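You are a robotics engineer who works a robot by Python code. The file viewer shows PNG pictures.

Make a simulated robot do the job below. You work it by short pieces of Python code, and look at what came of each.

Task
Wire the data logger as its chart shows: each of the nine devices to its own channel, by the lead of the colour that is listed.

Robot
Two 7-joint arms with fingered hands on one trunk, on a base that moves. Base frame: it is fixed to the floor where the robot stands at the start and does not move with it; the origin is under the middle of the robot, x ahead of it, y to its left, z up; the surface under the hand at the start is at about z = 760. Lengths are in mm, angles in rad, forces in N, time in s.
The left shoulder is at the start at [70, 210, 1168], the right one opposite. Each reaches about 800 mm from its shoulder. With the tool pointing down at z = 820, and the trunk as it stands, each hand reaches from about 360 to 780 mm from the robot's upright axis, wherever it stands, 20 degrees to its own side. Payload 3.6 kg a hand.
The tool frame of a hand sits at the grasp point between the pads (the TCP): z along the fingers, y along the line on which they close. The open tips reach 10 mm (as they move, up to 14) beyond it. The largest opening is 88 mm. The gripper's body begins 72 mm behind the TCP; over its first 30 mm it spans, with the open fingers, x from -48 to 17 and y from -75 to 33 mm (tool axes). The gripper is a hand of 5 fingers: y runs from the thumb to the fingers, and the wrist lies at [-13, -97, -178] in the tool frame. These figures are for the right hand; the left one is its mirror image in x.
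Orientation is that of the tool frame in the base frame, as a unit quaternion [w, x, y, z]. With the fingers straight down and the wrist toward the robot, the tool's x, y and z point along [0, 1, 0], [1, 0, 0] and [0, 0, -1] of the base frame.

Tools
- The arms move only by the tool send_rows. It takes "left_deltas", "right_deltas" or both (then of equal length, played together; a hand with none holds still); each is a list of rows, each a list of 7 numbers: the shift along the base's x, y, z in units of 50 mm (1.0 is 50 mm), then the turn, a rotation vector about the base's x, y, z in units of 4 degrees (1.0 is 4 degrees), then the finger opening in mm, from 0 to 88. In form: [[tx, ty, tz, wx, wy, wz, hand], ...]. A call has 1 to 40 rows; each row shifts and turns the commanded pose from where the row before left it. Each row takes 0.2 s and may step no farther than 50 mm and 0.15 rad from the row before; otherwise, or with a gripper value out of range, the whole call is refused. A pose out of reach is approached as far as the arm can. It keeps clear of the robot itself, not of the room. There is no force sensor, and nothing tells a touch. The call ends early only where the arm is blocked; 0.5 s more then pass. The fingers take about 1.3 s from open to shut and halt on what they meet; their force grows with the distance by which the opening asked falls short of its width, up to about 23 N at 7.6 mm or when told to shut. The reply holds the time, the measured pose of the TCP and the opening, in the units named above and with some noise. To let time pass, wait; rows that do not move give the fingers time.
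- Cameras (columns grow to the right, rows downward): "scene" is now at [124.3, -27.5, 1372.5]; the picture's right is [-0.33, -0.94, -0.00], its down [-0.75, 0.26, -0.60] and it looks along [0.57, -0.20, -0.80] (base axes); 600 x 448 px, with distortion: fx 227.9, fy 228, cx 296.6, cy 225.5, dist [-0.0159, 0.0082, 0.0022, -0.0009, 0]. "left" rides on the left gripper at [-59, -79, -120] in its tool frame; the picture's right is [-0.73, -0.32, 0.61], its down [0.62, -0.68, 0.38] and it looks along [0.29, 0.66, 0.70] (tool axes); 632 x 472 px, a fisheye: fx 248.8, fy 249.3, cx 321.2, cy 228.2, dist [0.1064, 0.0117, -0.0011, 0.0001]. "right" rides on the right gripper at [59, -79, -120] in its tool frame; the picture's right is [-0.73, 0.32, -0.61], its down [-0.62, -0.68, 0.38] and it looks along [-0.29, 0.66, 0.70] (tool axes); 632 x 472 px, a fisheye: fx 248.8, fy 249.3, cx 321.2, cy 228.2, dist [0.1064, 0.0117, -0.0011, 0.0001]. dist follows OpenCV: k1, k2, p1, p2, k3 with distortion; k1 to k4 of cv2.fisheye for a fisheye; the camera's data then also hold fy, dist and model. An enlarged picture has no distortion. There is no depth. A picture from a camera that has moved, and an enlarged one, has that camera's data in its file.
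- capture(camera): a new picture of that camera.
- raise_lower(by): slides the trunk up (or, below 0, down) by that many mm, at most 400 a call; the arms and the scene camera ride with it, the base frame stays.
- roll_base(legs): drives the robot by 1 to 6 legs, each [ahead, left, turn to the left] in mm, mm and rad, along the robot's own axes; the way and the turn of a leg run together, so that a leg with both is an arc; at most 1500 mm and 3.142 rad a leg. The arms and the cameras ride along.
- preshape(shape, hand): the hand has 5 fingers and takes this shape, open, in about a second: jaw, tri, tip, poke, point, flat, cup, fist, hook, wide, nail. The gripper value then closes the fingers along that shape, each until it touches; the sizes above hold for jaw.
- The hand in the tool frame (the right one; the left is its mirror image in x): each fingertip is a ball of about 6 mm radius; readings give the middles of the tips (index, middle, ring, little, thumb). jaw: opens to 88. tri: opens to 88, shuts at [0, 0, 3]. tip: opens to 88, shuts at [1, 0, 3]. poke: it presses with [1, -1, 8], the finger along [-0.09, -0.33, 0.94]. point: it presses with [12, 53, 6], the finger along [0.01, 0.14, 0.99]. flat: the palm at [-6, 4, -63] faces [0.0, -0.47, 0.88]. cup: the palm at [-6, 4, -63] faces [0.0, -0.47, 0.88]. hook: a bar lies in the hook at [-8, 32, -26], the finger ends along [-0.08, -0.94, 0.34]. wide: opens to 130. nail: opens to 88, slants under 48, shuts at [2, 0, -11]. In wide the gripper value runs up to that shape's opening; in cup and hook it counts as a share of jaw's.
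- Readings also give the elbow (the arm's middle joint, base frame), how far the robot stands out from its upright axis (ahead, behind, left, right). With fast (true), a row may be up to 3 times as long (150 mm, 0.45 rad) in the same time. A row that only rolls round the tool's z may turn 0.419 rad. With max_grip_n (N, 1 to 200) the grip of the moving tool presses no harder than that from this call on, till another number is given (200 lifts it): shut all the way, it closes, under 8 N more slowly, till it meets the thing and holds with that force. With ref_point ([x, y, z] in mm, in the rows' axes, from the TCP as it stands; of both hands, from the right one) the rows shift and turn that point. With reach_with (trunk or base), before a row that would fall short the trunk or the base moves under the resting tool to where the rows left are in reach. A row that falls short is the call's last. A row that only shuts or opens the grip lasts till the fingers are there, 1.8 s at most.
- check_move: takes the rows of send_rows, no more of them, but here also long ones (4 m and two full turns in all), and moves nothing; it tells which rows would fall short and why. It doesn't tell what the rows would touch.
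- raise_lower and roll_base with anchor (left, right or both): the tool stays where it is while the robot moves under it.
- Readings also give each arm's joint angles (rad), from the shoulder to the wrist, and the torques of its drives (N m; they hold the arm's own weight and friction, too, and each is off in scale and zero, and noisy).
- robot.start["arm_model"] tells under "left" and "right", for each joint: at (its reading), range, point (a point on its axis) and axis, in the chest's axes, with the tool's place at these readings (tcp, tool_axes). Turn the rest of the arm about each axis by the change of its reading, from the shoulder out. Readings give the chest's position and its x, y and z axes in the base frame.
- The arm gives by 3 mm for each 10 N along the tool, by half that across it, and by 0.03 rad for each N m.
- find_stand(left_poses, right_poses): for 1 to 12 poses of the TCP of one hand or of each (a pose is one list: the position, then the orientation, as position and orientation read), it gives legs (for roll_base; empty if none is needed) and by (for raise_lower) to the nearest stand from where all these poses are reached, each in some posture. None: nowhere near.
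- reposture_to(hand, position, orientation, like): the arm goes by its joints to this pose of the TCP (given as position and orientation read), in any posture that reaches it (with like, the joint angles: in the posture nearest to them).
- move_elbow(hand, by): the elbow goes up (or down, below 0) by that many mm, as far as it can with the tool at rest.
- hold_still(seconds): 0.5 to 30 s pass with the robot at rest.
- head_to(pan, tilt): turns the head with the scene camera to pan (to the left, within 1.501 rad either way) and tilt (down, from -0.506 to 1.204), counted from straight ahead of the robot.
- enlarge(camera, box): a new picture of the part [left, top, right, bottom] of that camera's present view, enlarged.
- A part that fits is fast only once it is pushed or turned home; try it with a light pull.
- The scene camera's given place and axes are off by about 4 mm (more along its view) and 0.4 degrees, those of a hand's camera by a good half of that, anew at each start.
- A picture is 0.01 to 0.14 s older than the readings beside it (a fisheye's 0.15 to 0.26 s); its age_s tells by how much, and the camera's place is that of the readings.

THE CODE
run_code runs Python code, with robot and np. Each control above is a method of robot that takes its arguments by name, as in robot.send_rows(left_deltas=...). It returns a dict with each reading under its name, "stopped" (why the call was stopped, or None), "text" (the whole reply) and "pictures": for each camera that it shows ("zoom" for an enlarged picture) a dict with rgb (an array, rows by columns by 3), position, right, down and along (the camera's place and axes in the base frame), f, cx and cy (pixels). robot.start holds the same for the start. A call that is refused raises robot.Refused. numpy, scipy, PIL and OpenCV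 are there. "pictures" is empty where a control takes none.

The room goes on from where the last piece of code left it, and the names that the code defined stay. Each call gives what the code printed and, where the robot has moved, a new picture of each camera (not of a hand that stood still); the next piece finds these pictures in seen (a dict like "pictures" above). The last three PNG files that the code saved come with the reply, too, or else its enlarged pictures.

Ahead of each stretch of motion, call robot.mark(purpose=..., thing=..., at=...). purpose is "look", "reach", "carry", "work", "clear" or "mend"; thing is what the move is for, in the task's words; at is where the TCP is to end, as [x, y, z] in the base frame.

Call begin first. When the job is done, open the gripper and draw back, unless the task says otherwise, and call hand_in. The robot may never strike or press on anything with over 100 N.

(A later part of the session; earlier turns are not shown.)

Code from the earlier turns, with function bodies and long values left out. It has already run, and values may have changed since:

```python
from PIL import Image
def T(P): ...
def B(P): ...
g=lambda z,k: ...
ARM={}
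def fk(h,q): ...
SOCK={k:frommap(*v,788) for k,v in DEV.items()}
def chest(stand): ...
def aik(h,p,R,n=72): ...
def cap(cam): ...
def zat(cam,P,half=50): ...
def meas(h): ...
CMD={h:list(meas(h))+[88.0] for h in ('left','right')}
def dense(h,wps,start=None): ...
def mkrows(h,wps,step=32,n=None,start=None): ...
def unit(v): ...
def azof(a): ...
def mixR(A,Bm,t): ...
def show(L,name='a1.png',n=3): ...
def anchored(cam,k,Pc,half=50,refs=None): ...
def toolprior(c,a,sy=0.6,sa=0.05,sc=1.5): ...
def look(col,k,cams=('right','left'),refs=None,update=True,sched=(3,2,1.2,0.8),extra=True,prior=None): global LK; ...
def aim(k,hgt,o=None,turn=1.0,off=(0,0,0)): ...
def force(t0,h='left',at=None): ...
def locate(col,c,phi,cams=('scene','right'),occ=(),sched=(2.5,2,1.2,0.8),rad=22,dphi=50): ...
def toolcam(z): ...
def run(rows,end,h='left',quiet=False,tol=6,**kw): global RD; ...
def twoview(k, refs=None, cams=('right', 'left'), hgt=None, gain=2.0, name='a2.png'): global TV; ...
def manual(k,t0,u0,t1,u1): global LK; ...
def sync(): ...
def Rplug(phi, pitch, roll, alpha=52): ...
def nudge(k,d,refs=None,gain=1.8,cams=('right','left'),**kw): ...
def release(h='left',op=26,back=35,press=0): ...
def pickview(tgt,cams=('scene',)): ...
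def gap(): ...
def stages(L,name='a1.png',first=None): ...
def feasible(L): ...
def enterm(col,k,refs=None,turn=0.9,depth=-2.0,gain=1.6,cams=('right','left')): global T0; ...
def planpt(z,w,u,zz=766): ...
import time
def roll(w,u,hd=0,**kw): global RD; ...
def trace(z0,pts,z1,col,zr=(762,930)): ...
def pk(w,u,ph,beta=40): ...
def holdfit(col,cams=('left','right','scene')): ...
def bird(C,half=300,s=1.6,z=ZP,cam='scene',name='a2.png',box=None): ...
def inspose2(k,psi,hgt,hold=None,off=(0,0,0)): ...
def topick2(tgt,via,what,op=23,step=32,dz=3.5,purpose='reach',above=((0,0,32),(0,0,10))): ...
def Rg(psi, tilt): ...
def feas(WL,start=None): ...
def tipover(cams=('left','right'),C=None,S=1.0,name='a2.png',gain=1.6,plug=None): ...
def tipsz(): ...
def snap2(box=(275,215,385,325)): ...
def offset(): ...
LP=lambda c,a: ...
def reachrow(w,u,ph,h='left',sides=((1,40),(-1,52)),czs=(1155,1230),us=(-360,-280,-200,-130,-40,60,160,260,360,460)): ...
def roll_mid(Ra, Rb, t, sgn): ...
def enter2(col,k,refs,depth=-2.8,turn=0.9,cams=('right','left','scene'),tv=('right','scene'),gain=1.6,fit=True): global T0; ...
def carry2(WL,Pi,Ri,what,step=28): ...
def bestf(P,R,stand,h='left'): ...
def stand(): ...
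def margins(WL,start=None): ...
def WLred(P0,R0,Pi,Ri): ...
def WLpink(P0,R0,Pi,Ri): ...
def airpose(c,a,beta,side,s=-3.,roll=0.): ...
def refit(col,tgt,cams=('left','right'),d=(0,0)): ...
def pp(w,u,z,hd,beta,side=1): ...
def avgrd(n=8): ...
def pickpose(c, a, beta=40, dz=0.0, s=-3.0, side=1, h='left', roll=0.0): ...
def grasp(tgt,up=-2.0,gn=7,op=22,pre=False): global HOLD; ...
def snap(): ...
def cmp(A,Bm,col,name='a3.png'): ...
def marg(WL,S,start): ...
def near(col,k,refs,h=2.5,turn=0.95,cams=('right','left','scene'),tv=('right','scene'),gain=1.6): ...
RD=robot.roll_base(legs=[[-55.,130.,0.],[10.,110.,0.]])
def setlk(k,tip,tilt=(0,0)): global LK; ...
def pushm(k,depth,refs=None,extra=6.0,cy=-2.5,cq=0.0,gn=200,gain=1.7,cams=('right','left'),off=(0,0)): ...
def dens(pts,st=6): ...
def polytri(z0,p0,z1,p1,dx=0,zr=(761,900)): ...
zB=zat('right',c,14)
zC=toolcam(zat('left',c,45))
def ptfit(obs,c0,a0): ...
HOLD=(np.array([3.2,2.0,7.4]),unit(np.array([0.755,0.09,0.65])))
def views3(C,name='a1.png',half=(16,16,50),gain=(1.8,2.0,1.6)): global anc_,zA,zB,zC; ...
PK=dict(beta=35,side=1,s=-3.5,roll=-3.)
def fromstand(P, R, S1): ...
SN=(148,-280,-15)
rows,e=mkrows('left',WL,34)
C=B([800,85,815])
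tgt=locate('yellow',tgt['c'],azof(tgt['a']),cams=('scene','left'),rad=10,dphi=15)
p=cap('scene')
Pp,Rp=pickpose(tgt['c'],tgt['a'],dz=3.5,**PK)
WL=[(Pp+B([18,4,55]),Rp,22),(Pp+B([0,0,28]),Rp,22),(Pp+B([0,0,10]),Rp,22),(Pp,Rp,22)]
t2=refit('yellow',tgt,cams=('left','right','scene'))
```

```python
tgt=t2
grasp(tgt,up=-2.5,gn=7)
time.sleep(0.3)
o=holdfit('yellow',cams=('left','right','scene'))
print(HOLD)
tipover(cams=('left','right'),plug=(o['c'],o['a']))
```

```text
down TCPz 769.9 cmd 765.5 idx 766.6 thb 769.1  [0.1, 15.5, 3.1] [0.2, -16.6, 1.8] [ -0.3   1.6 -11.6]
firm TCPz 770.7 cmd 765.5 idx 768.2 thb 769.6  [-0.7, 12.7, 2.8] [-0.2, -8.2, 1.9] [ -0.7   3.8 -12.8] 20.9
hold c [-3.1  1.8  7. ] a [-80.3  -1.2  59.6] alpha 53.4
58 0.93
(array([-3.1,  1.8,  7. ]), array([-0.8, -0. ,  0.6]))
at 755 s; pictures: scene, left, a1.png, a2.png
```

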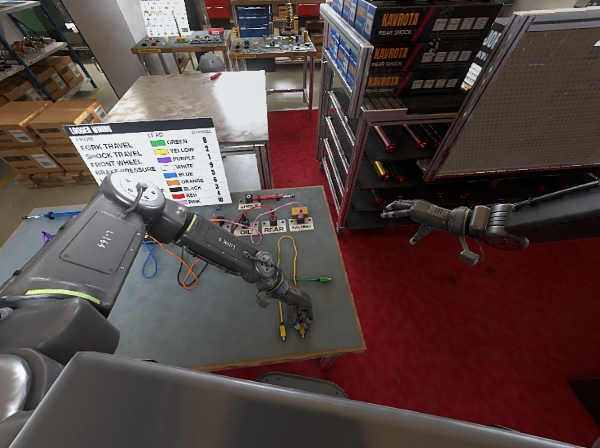

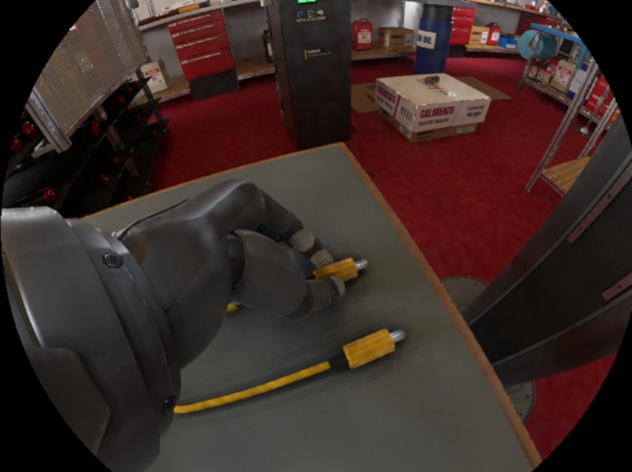

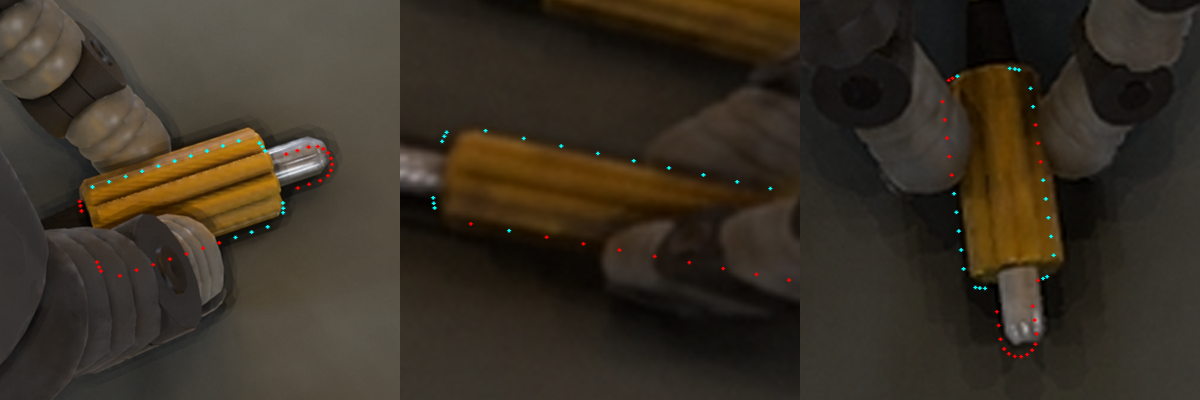

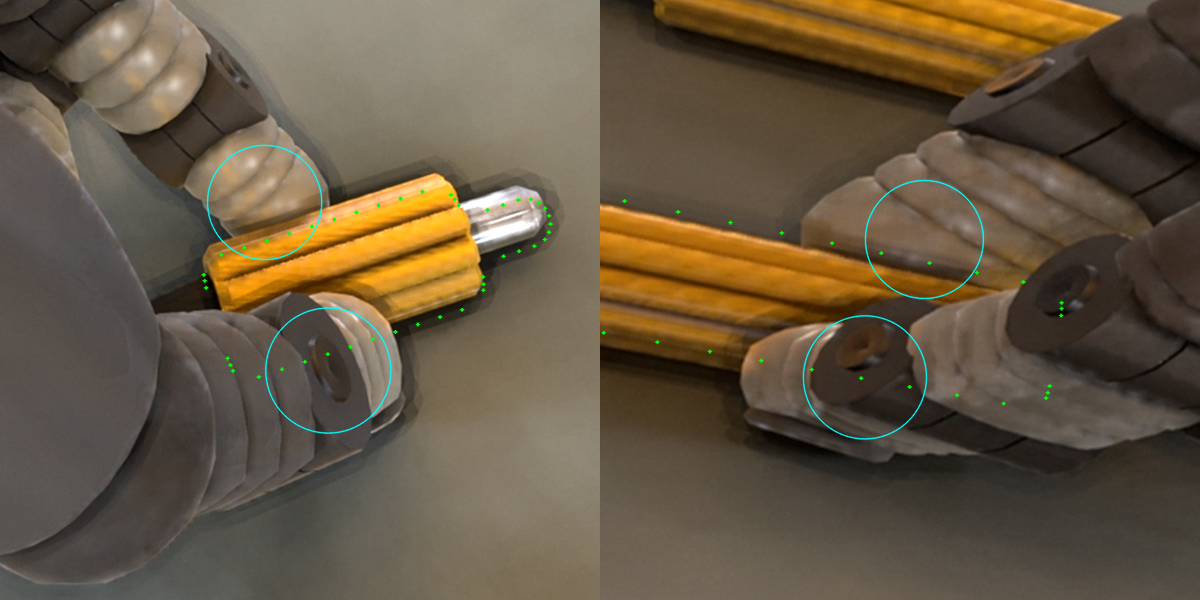

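```python
k='SHOCK'; RF=['SHOCK','FORK',2,7]
b=np.radians(35); HOLD=(np.array([-2.5,1.0,7.]),np.array([-np.cos(b),0,np.sin(b)]))
Pi,Ri=inspose2('SHOCK',-50,8)
P0,R0,_=CMD['left']
WL=[(P0+[0,0,25],R0,0),(B([452,-325,835]),mixR(R0,Ri,0.08),0),(B([600,-290,915]),mixR(R0,Ri,0.45),0),(B([780,-235,935]),mixR(R0,Ri,0.85),0),(B([900,-195,915]),Ri,0),(Pi+[0,0,35],Ri,0)]
print(T(Pi),margins(WL+[(Pi,Ri)]),feas(WL+[(Pi,Ri)]))
print('tool axes in T',T(Ri.T))
for nm,X in (('wrist',[13,-97,-178]),('cam',[-59,-79,-120]),('little',[36,8,-10]),('body',[48,-75,-72]),('body2',[48,33,-72]),('body3',[-17,-75,-72]),('body4',[-17,33,-72])): print(nm,T(Pi+Ri@np.array(X)))
```

```text
[ 926.2 -187.5  824.1] [0.75, 0.56, 0.42, 0.37, 0.38, 0.41, 0.45, 0.46, 0.45, 0.44, 0.51, 0.58, 0.71, 0.57] (False, 'left hand would fall short: row 4, 5, 6, 7, 8, 9, 10, 11, 12 (row 4: joint 3, 7 at its end (1 is at the shoulder); short by 25.0 mm and 0.105 rad; ano')
tool axes in T [[ 0.4  0.4  0.8]
 [ 0.6 -0.8  0. ]
 [ 0.6  0.5 -0.6]]
wrist [ 757.9 -202.2  936.9]
cam [ 774.2 -211.9  844.6]
little [ 940.9 -185.6  859.4]
body [ 853.9 -150.3  904.8]
body2 [ 923.3 -233.   904.8]
body3 [ 825.3 -174.3  851.5]
body4 [ 894.8 -257.   851.5]
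at 755 s; pictures: scene
```

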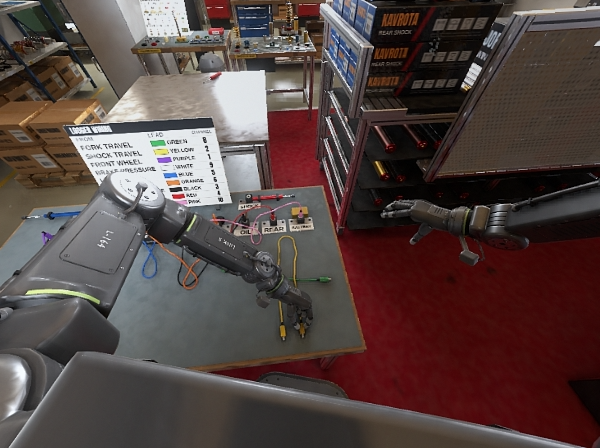

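```python
print(ARM['left']['lo'],ARM['left']['hi'],RD['left_joints'] if 'left_joints' in RD else [k_ for k_ in RD])
def tryp(fr,pts=((452,-325,835),(600,-290,915),(780,-235,935),(900,-195,915))):
    WL=[(P0+[0,0,25],R0,0)]+[(B(p),mixR(R0,Ri,f),0) for p,f in zip(pts,fr)]+[(Pi+[0,0,35],Ri,0)]
    return WL
for fr in ((0.08,0.45,0.85,1),(0.2,0.7,1,1),(0.25,0.85,1,1),(0.35,1,1,1),(0.15,0.6,0.95,1)):
    WL=tryp(fr); print(fr,margins(WL+[(Pi,Ri)]),feas(WL+[(Pi,Ri)]))
L,f=dense('left',tryp((0.08,0.45,0.85,1)))
for t in np.linspace(0,L,12): 
    P,R,_=f(t); s_,q=bestf(P,R,stand()); print(T(P),round(s_,2),np.round(q,2).tolist())
```

```text
[-1.2 -0.4 -2.6  0.  -2.9 -1.4 -3. ] [3.  2.6 2.6 2.5 2.9 1.4 3. ] ['stopped', 'text', 'time', 'left_position', 'left_orientation', 'left_gripper_width', 'left_shape', 'left_fingertips', 'left_joint angles', 'left_joint torques', 'left_elbow', 'right_position', 'right_orientation', 'right_gripper_width', 'right_shape', 'right_fingertips', 'right_joint angles', 'right_joint torques', 'right_elbow', "left joints allow a turn about the tool's z of", 'trunk travel left (down, up)', 'robot x, y, heading', 'stands out', 'chest position', 'chest axes', 'head pan, tilt', 'pictures']
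(0.08, 0.45, 0.85, 1) [0.75, 0.56, 0.42, 0.37, 0.38, 0.41, 0.45, 0.46, 0.45, 0.44, 0.51, 0.58, 0.71, 0.57] (False, 'left hand would fall short: row 4, 5, 6, 7, 8, 9, 10, 11, 12 (row 4: joint 3, 7 at its end (1 is at the shoulder); short by 25.0 mm and 0.105 rad; ano')
(0.2, 0.7, 1, 1) [0.75, 0.53, 0.37, 0.26, 0.2, 0.2, 0.24, 0.22, 0.23, 0.21, 0.34, 0.52, 0.69, 0.57] (False, 'left hand would fall short: row 4, 5, 6, 7, 8, 9 (row 4: joint 6, 7 at its end (1 is at the shoulder); short by 19.0 mm and 0.14 rad; another posture ')
(0.25, 0.85, 1, 1) [0.75, 0.52, 0.35, 0.23, 0.16, 0.15, 0.15, 0.06, 0.08, 0.16, 0.3, 0.49, 0.67, 0.57] (False, 'left hand would fall short: row 4, 5, 6, 7, 8, 9, 10, 11 (row 4: joint 6, 7 at its end (1 is at the shoulder); short by 12.0 mm and 0.122 rad; another')
(0.35, 1, 1, 1) [0.75, 0.51, 0.33, 0.21, 0.14, 0.13, 0.04, -0.05, 0.05, 0.16, 0.27, 0.46, 0.65, 0.57] (False, 'left hand would fall short: row 12, 13 (row 12: joint 3, 6 at its end (1 is at the shoulder); short by 16.0 mm and 0.087 rad; another posture of the a')
(0.15, 0.6, 0.95, 1) [0.75, 0.54, 0.38, 0.29, 0.26, 0.27, 0.31, 0.33, 0.32, 0.28, 0.42, 0.55, 0.7, 0.57] (False, 'left hand would fall short: row 4, 5, 6, 7, 8 (row 4: joint 6, 7 at its end (1 is at the shoulder); short by 27.0 mm and 0.14 rad; another posture of ')
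[ 436.  -329.3  765.5] 0.75 [0.98, 0.68, -1.8, 1.76, 1.84, -0.63, -0.39]
[ 445.8 -326.6  824.4] 0.53 [0.83, 0.77, -1.45, 1.98, 1.5, -0.88, -0.07]
[ 478.4 -318.7  862.1] 0.41 [0.9, 0.81, -1.37, 2.11, 1.31, -0.99, 0.13]
[ 526.9 -307.7  891. ] 0.37 [1.14, 0.85, -1.52, 2.14, 1.23, -0.99, 0.25]
[ 580.9 -294.9  910.6] 0.39 [1.38, 0.85, -1.69, 2.12, 1.14, -0.97, 0.34]
[ 631.9 -281.2  920.8] 0.43 [1.59, 0.82, -1.9, 2.08, 1.01, -0.92, 0.46]
[ 684.6 -265.4  928.7] 0.47 [1.67, 0.79, -1.99, 2.01, 0.85, -0.94, 0.53]
[ 738.5 -248.3  933.7] 0.46 [1.71, 0.74, -2.08, 1.92, 0.67, -0.95, 0.62]
[ 793.3 -230.7  934.7] 0.44 [1.64, 0.72, -2.05, 1.78, 0.5, -0.98, 0.62]
[ 854.6 -209.9  928.2] 0.52 [1.54, 0.69, -1.98, 1.55, 0.39, -0.9, 0.57]
[ 901.8 -194.5  913.9] 0.59 [1.42, 0.62, -1.91, 1.31, 0.25, -0.82, 0.57]
[ 926.2 -187.5  859.1] 0.71 [0.74, 0.33, -0.6, 1.01, -0.13, -0.67, -0.3]
at 755 s; pictures: scene
```

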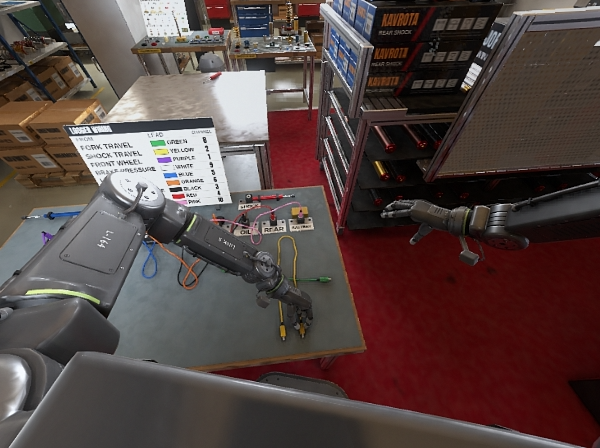

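```python
def FKb(q,st=None):
    c,C=chest(st or stand()); p,R,pts,axs=fk('left',np.array(q)); return c+C@p,C@R
def nearq(P,R,q0,st=None,wt=np.array([2,2,2,1,.3,.3,.3]),sg=None):
    c,C=chest(st or stand()); Q,E,W,cl=aik('left',C.T@(P-c),C.T@R,n=240); d=np.linalg.norm((Q-q0)*wt,axis=1)
    if sg: d[np.sign(Q[:,5])!=sg]=99
    return Q[d.argmin()]
q0=np.array(RD['left_joint angles']); print(T(FKb(q0)[0]),T(meas('left')[0]))
for dzz in (25,50,80):
    print(dzz,np.round(nearq(P0+[0,0,dzz],R0,q0),2).tolist())
qa=nearq(P0+[0,0,30],R0,q0)
for Pm,fm in (((600,-290,915),0.45),((780,-235,935),0.85)):
    qb=nearq(B(Pm),mixR(R0,Ri,fm),np.array([1.5,0.7,-2.0,2,0.8,-0.9,0.6]),sg=-1); print('qb',np.round(qb,2).tolist())
    for t in np.linspace(0,1,9):
        P,R=FKb(qa+(qb-qa)*t); print(round(t,2),T(P),'pin',T(R@HOLD[1]).round(2).tolist(),'y',T(R[:,1]).round(2).tolist())
```

```text
[ 432.9 -328.5  766.1] [ 436.4 -330.7  770.7]
25 [1.44, 0.52, -2.35, 1.84, -0.57, 0.31, 2.32]
50 [1.49, 0.56, -2.33, 1.91, -0.69, 0.33, 2.46]
80 [1.57, 0.58, -2.32, 1.98, -0.74, 0.34, 2.56]
qb [1.62, 0.82, -1.95, 2.11, 1.12, -0.85, 0.44]
0.0 [ 436.  -329.2  795.4] pin [-1.0, -0.03, 0.0] y [0.03, -1.0, -0.05]
0.12 [ 468.7 -362.5  820.1] pin [-0.98, -0.15, -0.09] y [0.14, -0.99, 0.1]
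0.25 [ 506.5 -382.9  842.7] pin [-0.94, -0.27, -0.19] y [0.23, -0.95, 0.2]
0.38 [ 544.2 -389.7  861.7] pin [-0.88, -0.38, -0.3] y [0.31, -0.92, 0.25]
0.5 [ 576.9 -383.9  876.5] pin [-0.8, -0.44, -0.41] y [0.37, -0.9, 0.25]
0.62 [ 600.5 -367.9  887.5] pin [-0.74, -0.45, -0.51] y [0.4, -0.89, 0.2]
0.75 [ 612.4 -345.   896.1] pin [-0.7, -0.4, -0.59] y [0.42, -0.9, 0.11]
0.88 [ 612.  -318.1  904.5] pin [-0.71, -0.29, -0.64] y [0.4, -0.92, -0.02]
1.0 [ 600. -290.  915.] pin [-0.75, -0.15, -0.64] y [0.33, -0.93, -0.17]
qb [1.58, 0.75, -1.97, 1.82, 0.51, -1.02, 0.57]
0.0 [ 436.  -329.2  795.4] pin [-1.0, -0.03, 0.0] y [0.03, -1.0, -0.05]
0.12 [ 486.6 -361.7  809.5] pin [-0.98, -0.14, -0.17] y [0.13, -0.99, 0.11]
0.25 [ 543.  -381.   826.5] pin [-0.9, -0.27, -0.34] y [0.2, -0.96, 0.22]
0.38 [ 601.  -385.6  845.4] pin [-0.78, -0.37, -0.5] y [0.25, -0.92, 0.29]
0.5 [ 656.2 -375.4  864.8] pin [-0.62, -0.43, -0.65] y [0.31, -0.9, 0.31]
0.62 [ 704.3 -352.1  883.9] pin [-0.46, -0.43, -0.77] y [0.36, -0.89, 0.28]
0.75 [ 742.1 -318.4  901.9] pin [-0.33, -0.36, -0.87] y [0.44, -0.88, 0.2]
0.88 [ 767.5 -278.1  918.8] pin [-0.24, -0.23, -0.94] y [0.51, -0.86, 0.08]
1.0 [ 780. -235.  935.] pin [-0.23, -0.07, -0.97] y [0.58, -0.81, -0.08]
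at 755 s; pictures: none, as the robot has not moved
```

```python
qb=nearq(B((640,-280,922)),mixR(R0,Ri,0.5),np.array([1.5,0.7,-2.0,2,0.8,-0.9,0.6]),sg=-1)
off0=P0+[0,0,30]-FKb(qa)[0]
def jw(qa,qb,ts): 
    return [(FKb(qa+(qb-qa)*t)[0],FKb(qa+(qb-qa)*t)[1],0) for t in ts]
WL=[(P0+[0,0,28],R0,0)]+jw(qa,qb,(0.12,0.25,0.38,0.5,0.65,0.8))+[(B((680,-280,925)),mixR(R0,Ri,0.6),0),(B((790,-232,935)),mixR(R0,Ri,0.87),0),(B((900,-195,915)),Ri,0),(Pi+[0,0,35],Ri,0)]
for w in WL: print(T(w[0]))
print(feas(WL+[(Pi,Ri)]))
r1,e=mkrows('left',WL,28); r2,e=mkrows('left',[(Pi,Ri)],8,start=e); print(len(r1),len(r2)); print(robot.check_move(left_deltas=(r1+r2)[:40])['text'][:600])
```

```text
[ 436.  -329.3  793.5]
[ 472.9 -361.7  818.3]
[ 518.4 -382.8  841.8]
[ 563.9 -388.2  862.2]
[ 600.6 -380.6  877.6]
[ 633.8 -357.7  892.4]
[ 648.7 -326.   904.4]
[ 680. -280.  925.]
[ 790. -232.  935.]
[ 900. -195.  915.]
[ 926.2 -187.5  859.1]
(True, 'every row is in reach')
30 7
every row is in reach
left fingertips at the last pose, as now bent (base frame): [[861.0, -414.0, 822.0], [822.0, -416.0, 857.0], [824.0, -412.0, 871.0], [824.0, -411.0, 881.0], [852.0, -396.0, 823.0]]
at 755 s; pictures: scene
```

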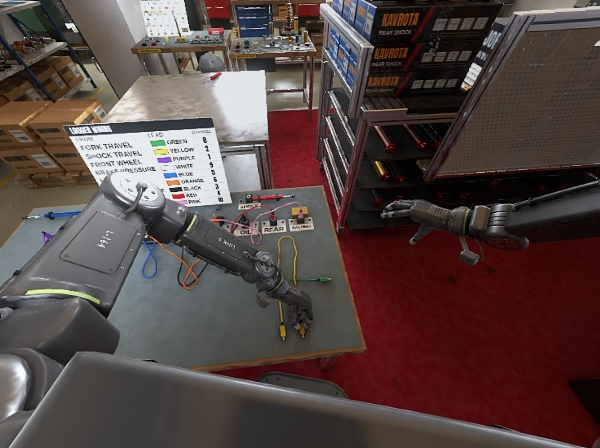

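```python
WL[-1]=(Pi+[0,0,42],Ri,0)
carry2(WL,Pi+[0,0,18],Ri,'yellow plug to SHOCK')
o=look('yellow',k,cams=('right','left','scene'),refs=RF,prior=LP); offset()
cap('scene'); z=zat('scene',B([830,-200,830]),150); cap('right'); z2=zat('right',B([830,-200,830]),140); show([g(z,1.5),g(z2,1.6)],'a2.png')
```

```text
left T [ 926.6 -186.9  842.4] err(T) [0.4 0.7 0.3] rot [-4.9  0.3 -0.6] grip 8.3 q [1.36, 0.46, -2.13, 1.0, 0.14, -0.64, 0.88] t 762.2 chest z 1204.4 
TCPz 842.4 cmd 842.1 idx 839.5 thb 841.5  [-1.6, 11.0, 2.8] [0.3, -8.5, 1.9] 19.5
right ring ('SHOCK', array([-0.4, -0.2, -1.1]), np.float64(7.88)); left ring None; scene ring None; 
hold c [-3.3  3.  10.2] a [-90.4  -1.7  42.7] alpha 64.7
tip-sock [ 0.2 -1.8 24.1] tilt% [-13.9 -10. ] n 30 0.9
offset out 6.0  along -5.7  y 2.4 gap 19.5
at 762 s; pictures: scene, left, a1.png, a2.png
```

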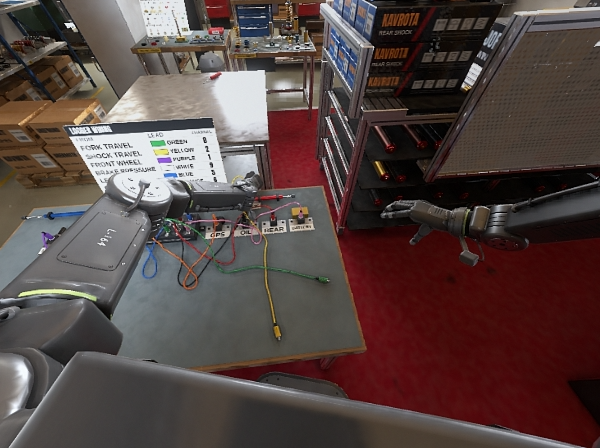

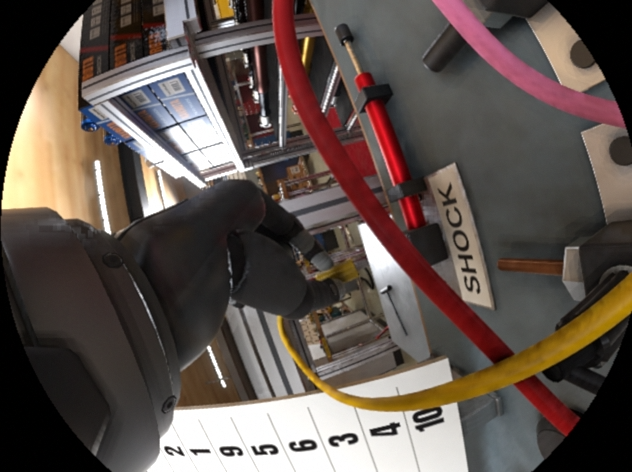

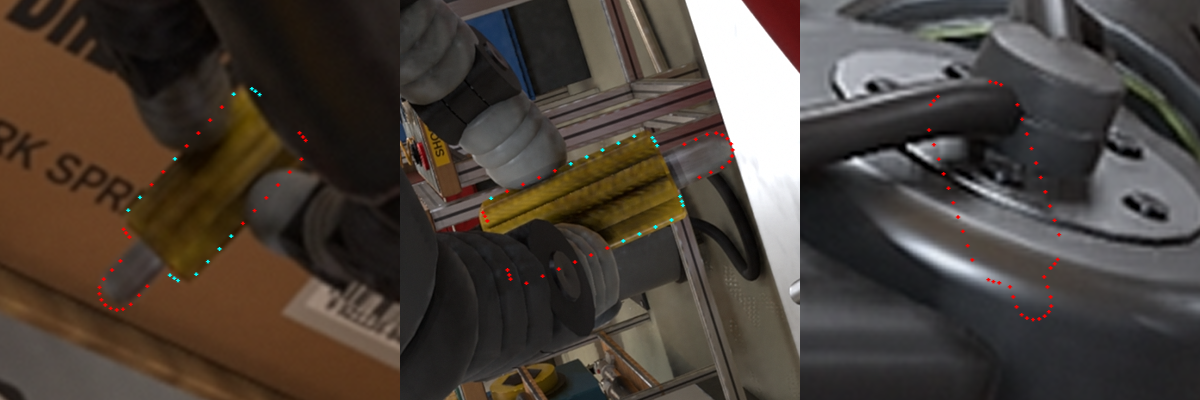

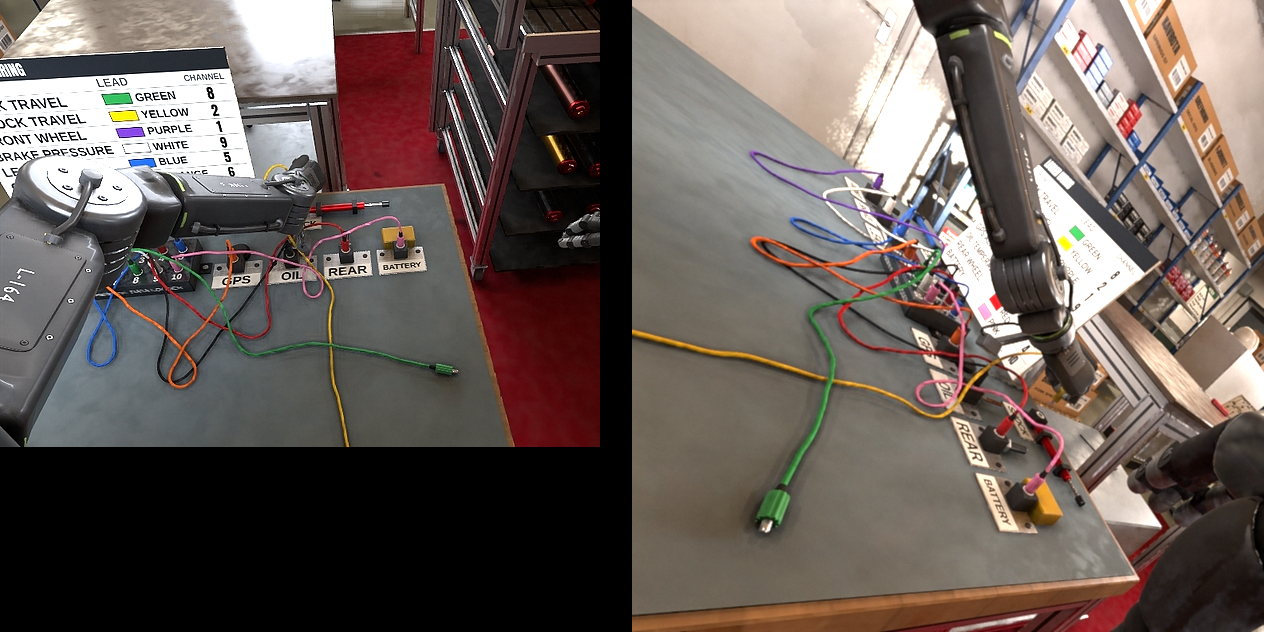

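```python
for tn in (0.5,0.9):
    Pn,Rn=aim(k,-9.6,turn=tn); print(tn,T(Pn),'cam',T(Pn+Rn@np.array([-59,-79,-120.])),'wrist',T(Pn+Rn@np.array([13,-97,-178.])))
P,R=meas('left'); print('now cam',T(P+R@np.array([-59,-79,-120.])))
views3(P+R@HOLD[0]+12*(R@HOLD[1]),half=(16,30,55))
cap('right'); z2=zat('right',P+R@np.array([-59,-79,-120.])-[0,0,20],55); Image.fromarray(g(z2,1.8)).save('a3.png')
```

```text
0.5 [ 923.8 -187.3  808.1] cam [ 770.8 -212.4  816.7] wrist [ 748.1 -207.2  907.9]
0.9 [ 922.1 -188.5  807.7] cam [ 768.9 -213.8  806.6] wrist [ 741.1 -212.3  896.6]
now cam [ 774.6 -211.1  862.9]
[None, ('SHOCK', array([-0.4, -0.1, -1. ]))]
at 762 s; pictures: a1.png, a3.png
```

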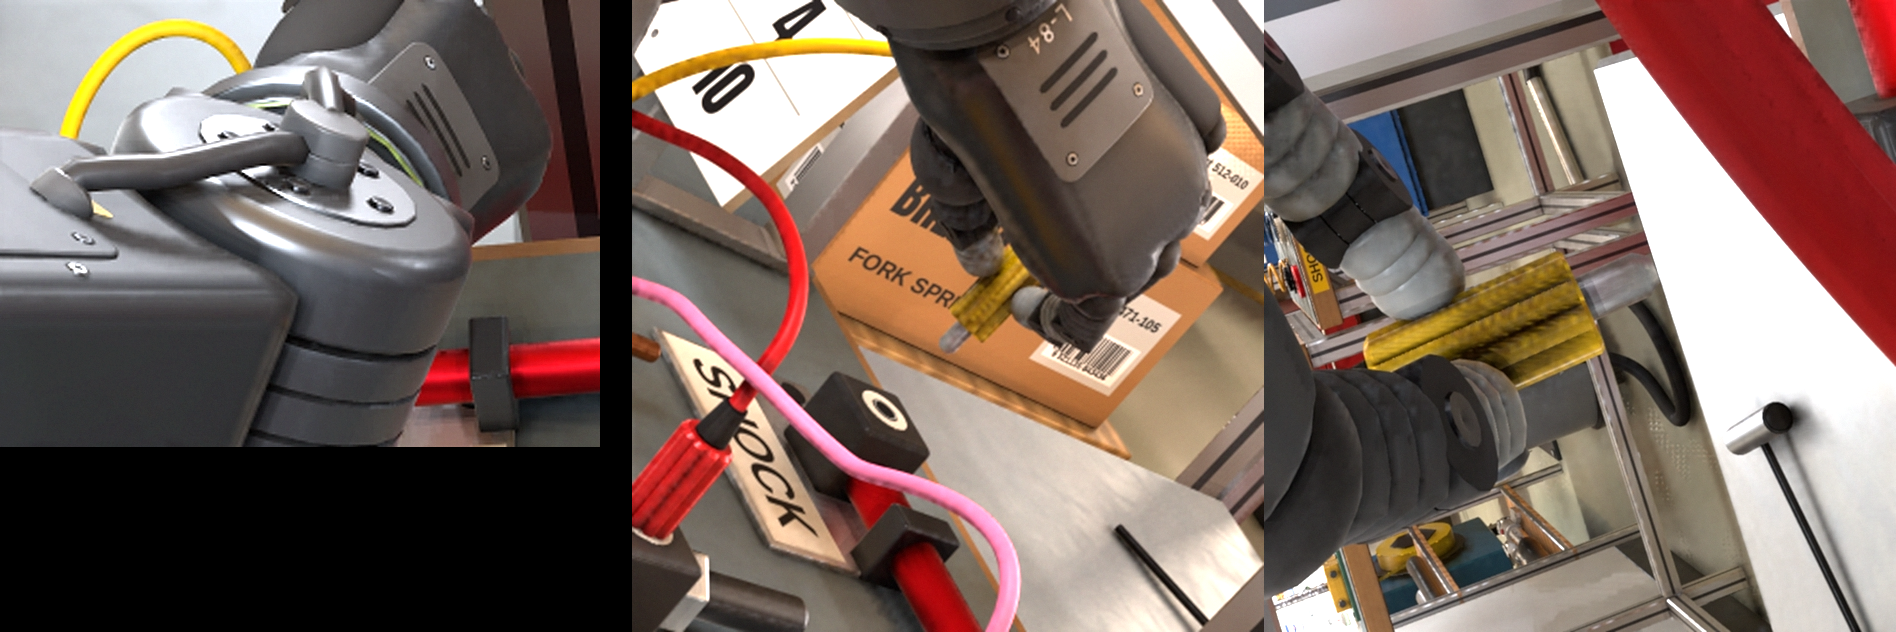

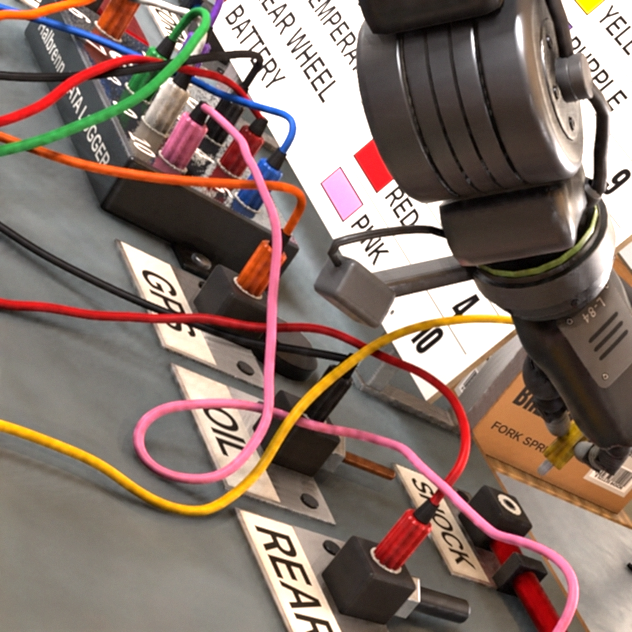

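```python
o=look('yellow',k,cams=('right','left'),refs=RF,prior=lambda c,a:toolprior(c,a,sa=0.15,sc=3.0)); offset()
c_,a_=ptfit([(zB,20.5,(319,341),1),(zB,13,(344,318),0.7),(zC,20.5,(374,283),1),(zC,13,(322,305),1),(zC,-13,(113,378),0.5)],o['c'],o['a'])
print(T(c_+23*a_-SOCK[k]),T(a_)*100)
```

```text
right ring ('SHOCK', array([-0.3, -0.2, -1. ]), np.float64(7.93)); left ring None; 
hold c [-3.2  3.4 10.9] a [-90.9  -2.4  41.6] alpha 65.4
tip-sock [ 0.6 -1.7 23.8] tilt% [-15.3 -10.2] n 29 0.93
offset out 6.8  along -5.8  y 2.7 gap 19.5
[-0.3  0.4 -1.4  1.2 -0.3  0.4 -1.1  0.3 -0.1  0.1]
[ 2.   0.1 25. ] [-16.9  -4.2 -98.5]
at 762 s; pictures: a1.png
```

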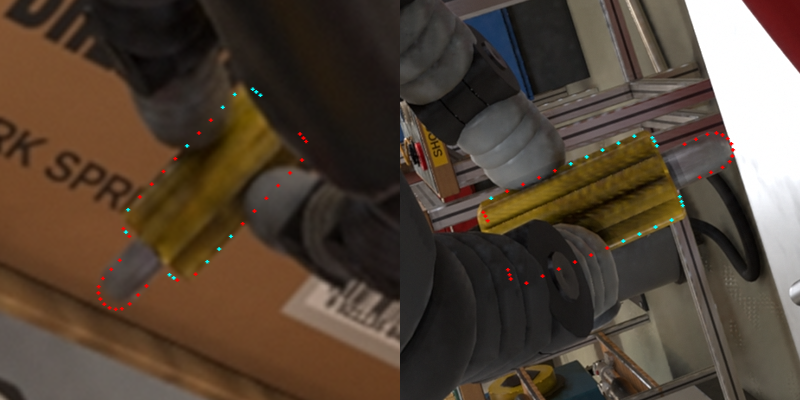

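```python
setlk(k,(1.2,-0.8,24.3),(-15.5,-8))
T0=RD['left_joint torques']
Pn,Rn=aim(k,4.0,turn=0.85)
assert feas([(Pn,Rn)])[0]
robot.mark(purpose='carry',thing='yellow plug to SHOCK',at=[float(x) for x in Pn])
rows,end=mkrows('left',[(Pn,Rn)],8); run(rows,end); print(force(T0)[0],tipsz(),gap()); time.sleep(0.4)
o=look('yellow',k,cams=('right','left'),refs=RF,prior=lambda c,a:toolprior(c,a,sa=0.15,sc=3.0)); offset()
twoview(k,RF,cams=('right','left'))
```

```text
hold c [-2.4  3.4 11.2] a [-90.2  -4.2  43. ] alpha 64.5
left T [ 920.6 -188.2  821. ] err(T) [-0.4  0.6  0.1] rot [-0.7  1.1  3.2] grip 8.3 q [1.25, 0.41, -2.12, 0.92, -0.09, -0.76, 1.01] t 764.1 chest z 1204.4 
[-0.4  0.4 -0.2] TCPz 821.0 cmd 820.9 idx 818.7 thb 820.1  [-1.6, 11.0, 2.8] [0.3, -8.5, 1.9] 19.5
right ring ('SHOCK', array([-0.3, -0.2, -0.9]), np.float64(7.88)); left ring ('SHOCK', array([ 0.4, -1.8,  0.4]), np.float64(7.67)); 
hold c [-2.8  3.7  9.8] a [-94.2  -8.4  32.6] alpha 70.9
tip-sock [-4.5 -1.9  4.4] tilt% [-13.7  -4.7] n 27 1.0
offset out 6.3  along -4.2  y 3.0 gap 19.5
right ('SHOCK', array([-0.4, -0.1, -0.9])) left ('SHOCK', array([ 0.4, -1.7,  0.3]))
at 764 s; pictures: scene, left, a1.png, a2.png
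```

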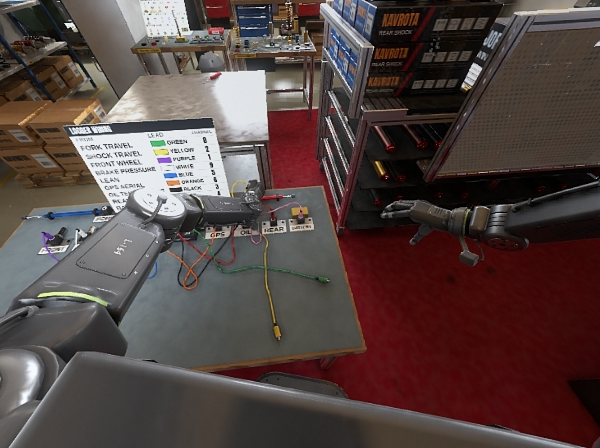

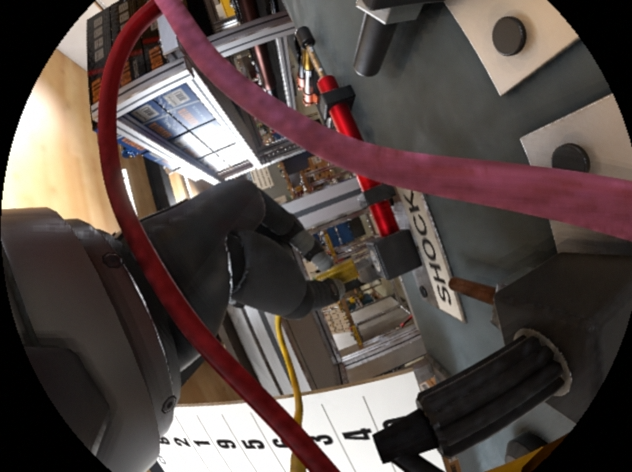

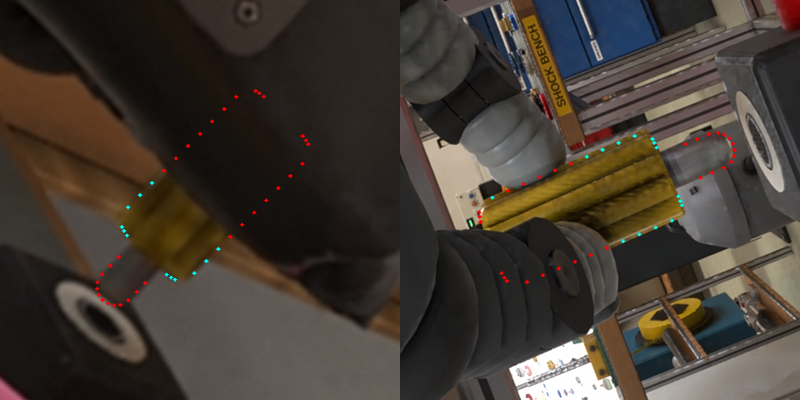

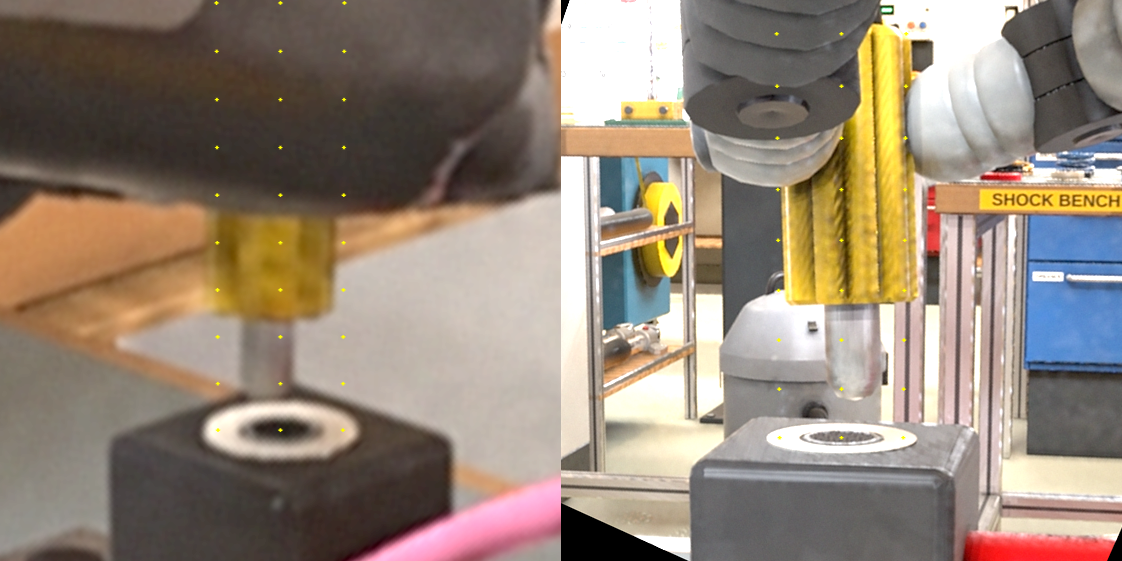

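```python
for z,C,n,up in TV: print(T(z['position']),'el %.1f'%np.degrees(np.arcsin(unit(z['position']-SOCK[k])[2])),'az %.1f'%(azof(SOCK[k]-z['position'])+13.9))
manual(k,(267,379),(269,230),(292,373),(287,100)); offset()
cap('right'); z,b=anchored('right',k,SOCK[k]+[0,0,6],half=9,refs=RF); Image.fromarray(g(z,2.2)).save('a1.png')
```

```text
[ 465.3 -644.2 1034.3] el 20.7 az 44.6
[ 767.3 -215.6  818.8] el 10.9 az 10.4
hold c [-3.1  3.1  8.2] a [-91.5  -4.1  40.2] alpha 66.3
tip-sock [-4.  -2.   4.6] tilt% [-4.8 -2.8] [0.1, 0.1]
offset out 4.3  along -4.5  y 2.4 gap 19.5
at 764 s; pictures: a1.png
```

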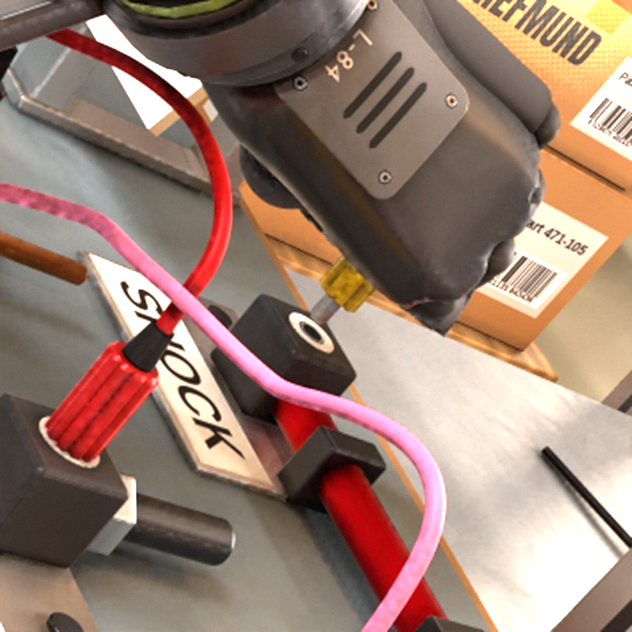

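```python
enter2('yellow',k,RF,depth=-4.5,turn=0.6,fit=False,tv=('right','left'),gain=2.0); print(gap())
```

```text
left T [ 923.5 -186.   812. ] err(T) [-0.7  1.2  0.4] rot [-4.1  0.2 -1.6] grip 8.4 q [1.21, 0.37, -2.12, 0.84, -0.15, -0.75, 1.05] t 766.9 chest z 1206.4 
[-0.3  0.3 -2.7] TCPz 812.0 cmd 811.6 idx 809.8 thb 811.3  [-1.6, 11.0, 2.8] [0.5, -7.5, 1.9]
right ('SHOCK', array([-0.3, -0.2, -1. ])) left None 
18.5
at 767 s; pictures: scene, left, a2.png
```

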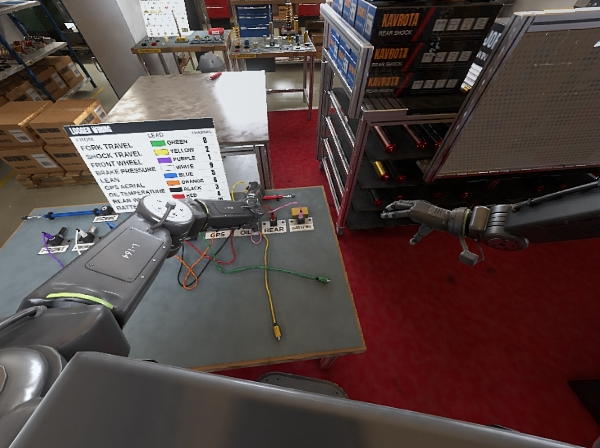

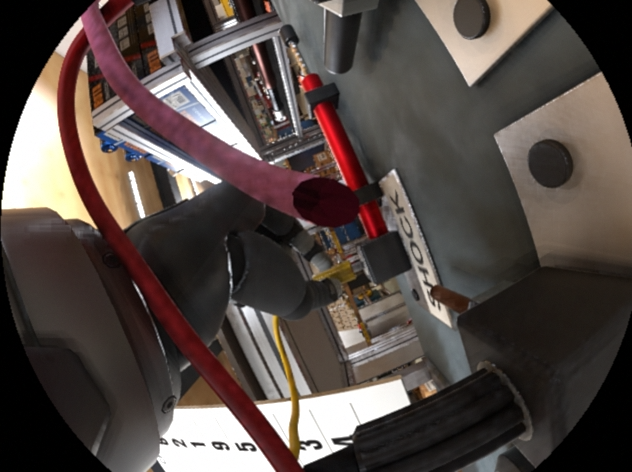

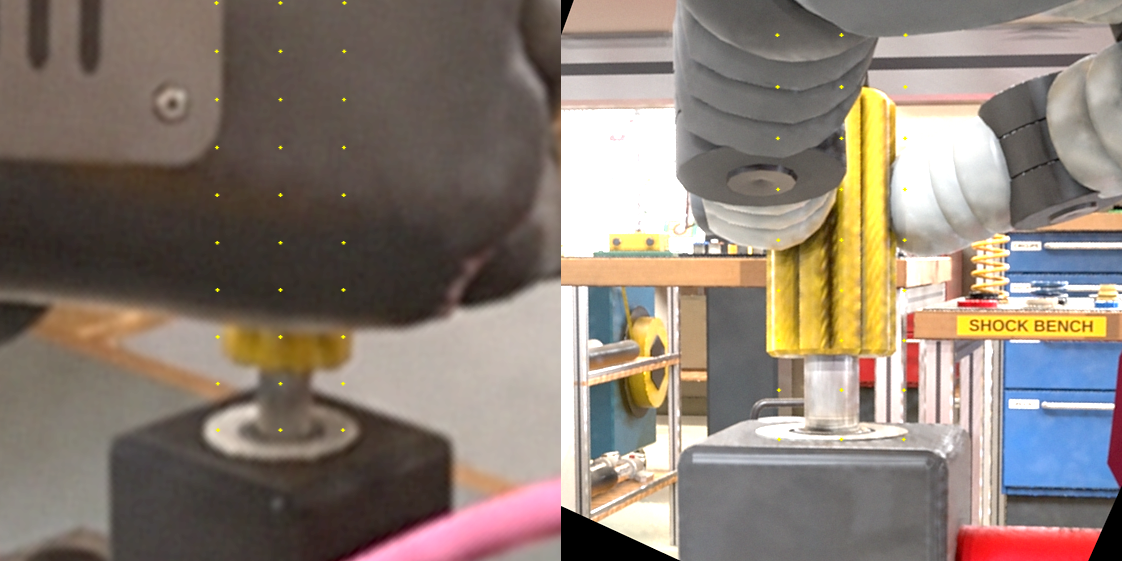

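```python
nudge(k,[-0.2,0.0,-3.6],RF,cams=('right','left'),gain=2.0,max_grip_n=7.5); print(gap(),tipsz())
```

```text
left T [ 924.4 -186.9  807.3] err(T) [ 0.4  0.3 -0.7] rot [-3.8  1.5  0.7] grip 6.3 q [1.19, 0.36, -2.11, 0.81, -0.16, -0.74, 1.06] t 768.0 chest z 1205.6 
F [-1.2  0.5  0.8] [-1.0, 6.2, 1.1] [-0.7, -4.0, 1.1]
right ('SHOCK', array([-0.4, -0. , -0.8])) left ('SHOCK', array([ 0.2, -1.2, -0.2])) 
10.2 TCPz 807.3 cmd 808.0 idx 806.2 thb 806.0  [-1.0, 6.2, 1.1] [-0.7, -4.0, 1.1]
at 768 s; pictures: scene, left, a2.png
```

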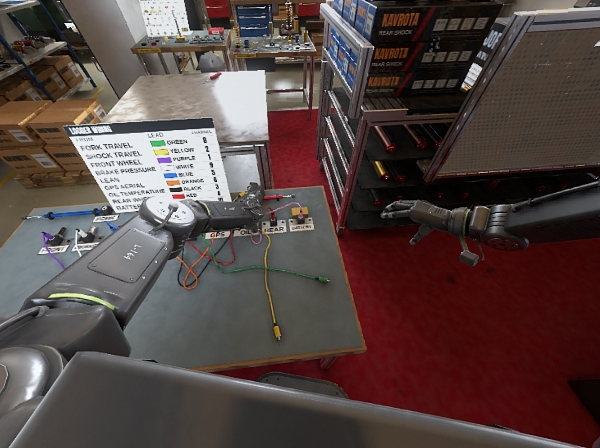

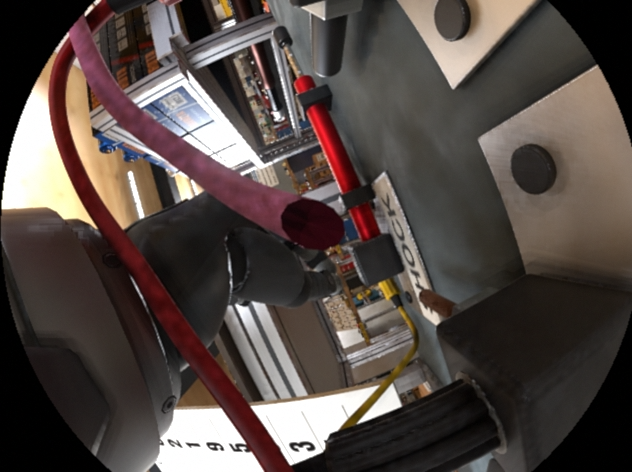

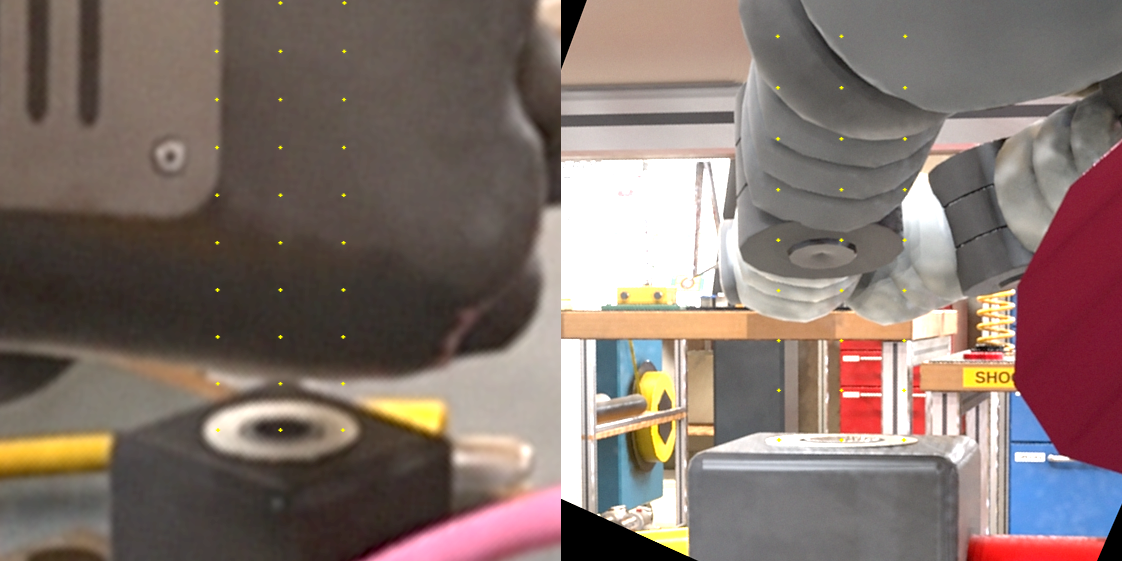

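```python
P,R=meas('left'); Cc=P+R@np.array([-59,-79,-120.]); print(T(Cc))
cap('right'); z2=zat('right',Cc+[0,0,10],35); cap('scene'); z1=zat('scene',Cc,32); cap('right'); z3=zat('right',B([960,-170,770]),25)
show([g(z2,1.8),g(z1,1.8),g(z3,1.8)],'a1.png')
```

```text
[ 771.2 -212.1  801.5]
at 768 s; pictures: a1.png
```

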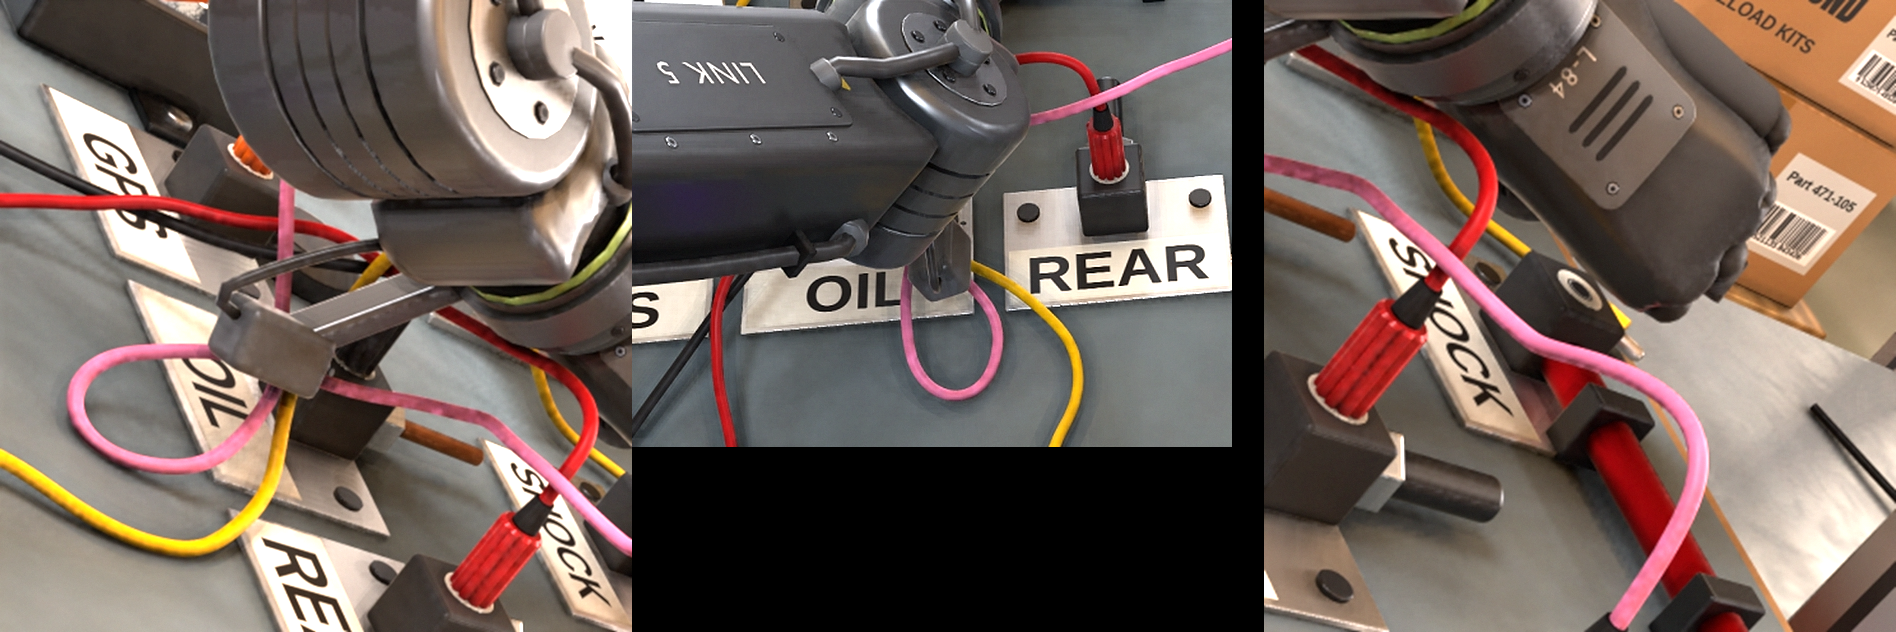

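```python
cap('right'); zR,_=anchored('right',k,B([970,-170,766]),half=12,refs=RF); cap('left'); zL=toolcam(zat('left',B([965,-160,766]),60))
show([g(zR,2.0),g(zL,2.0)],'a1.png')
```

```text
at 768 s; pictures: a1.png
```

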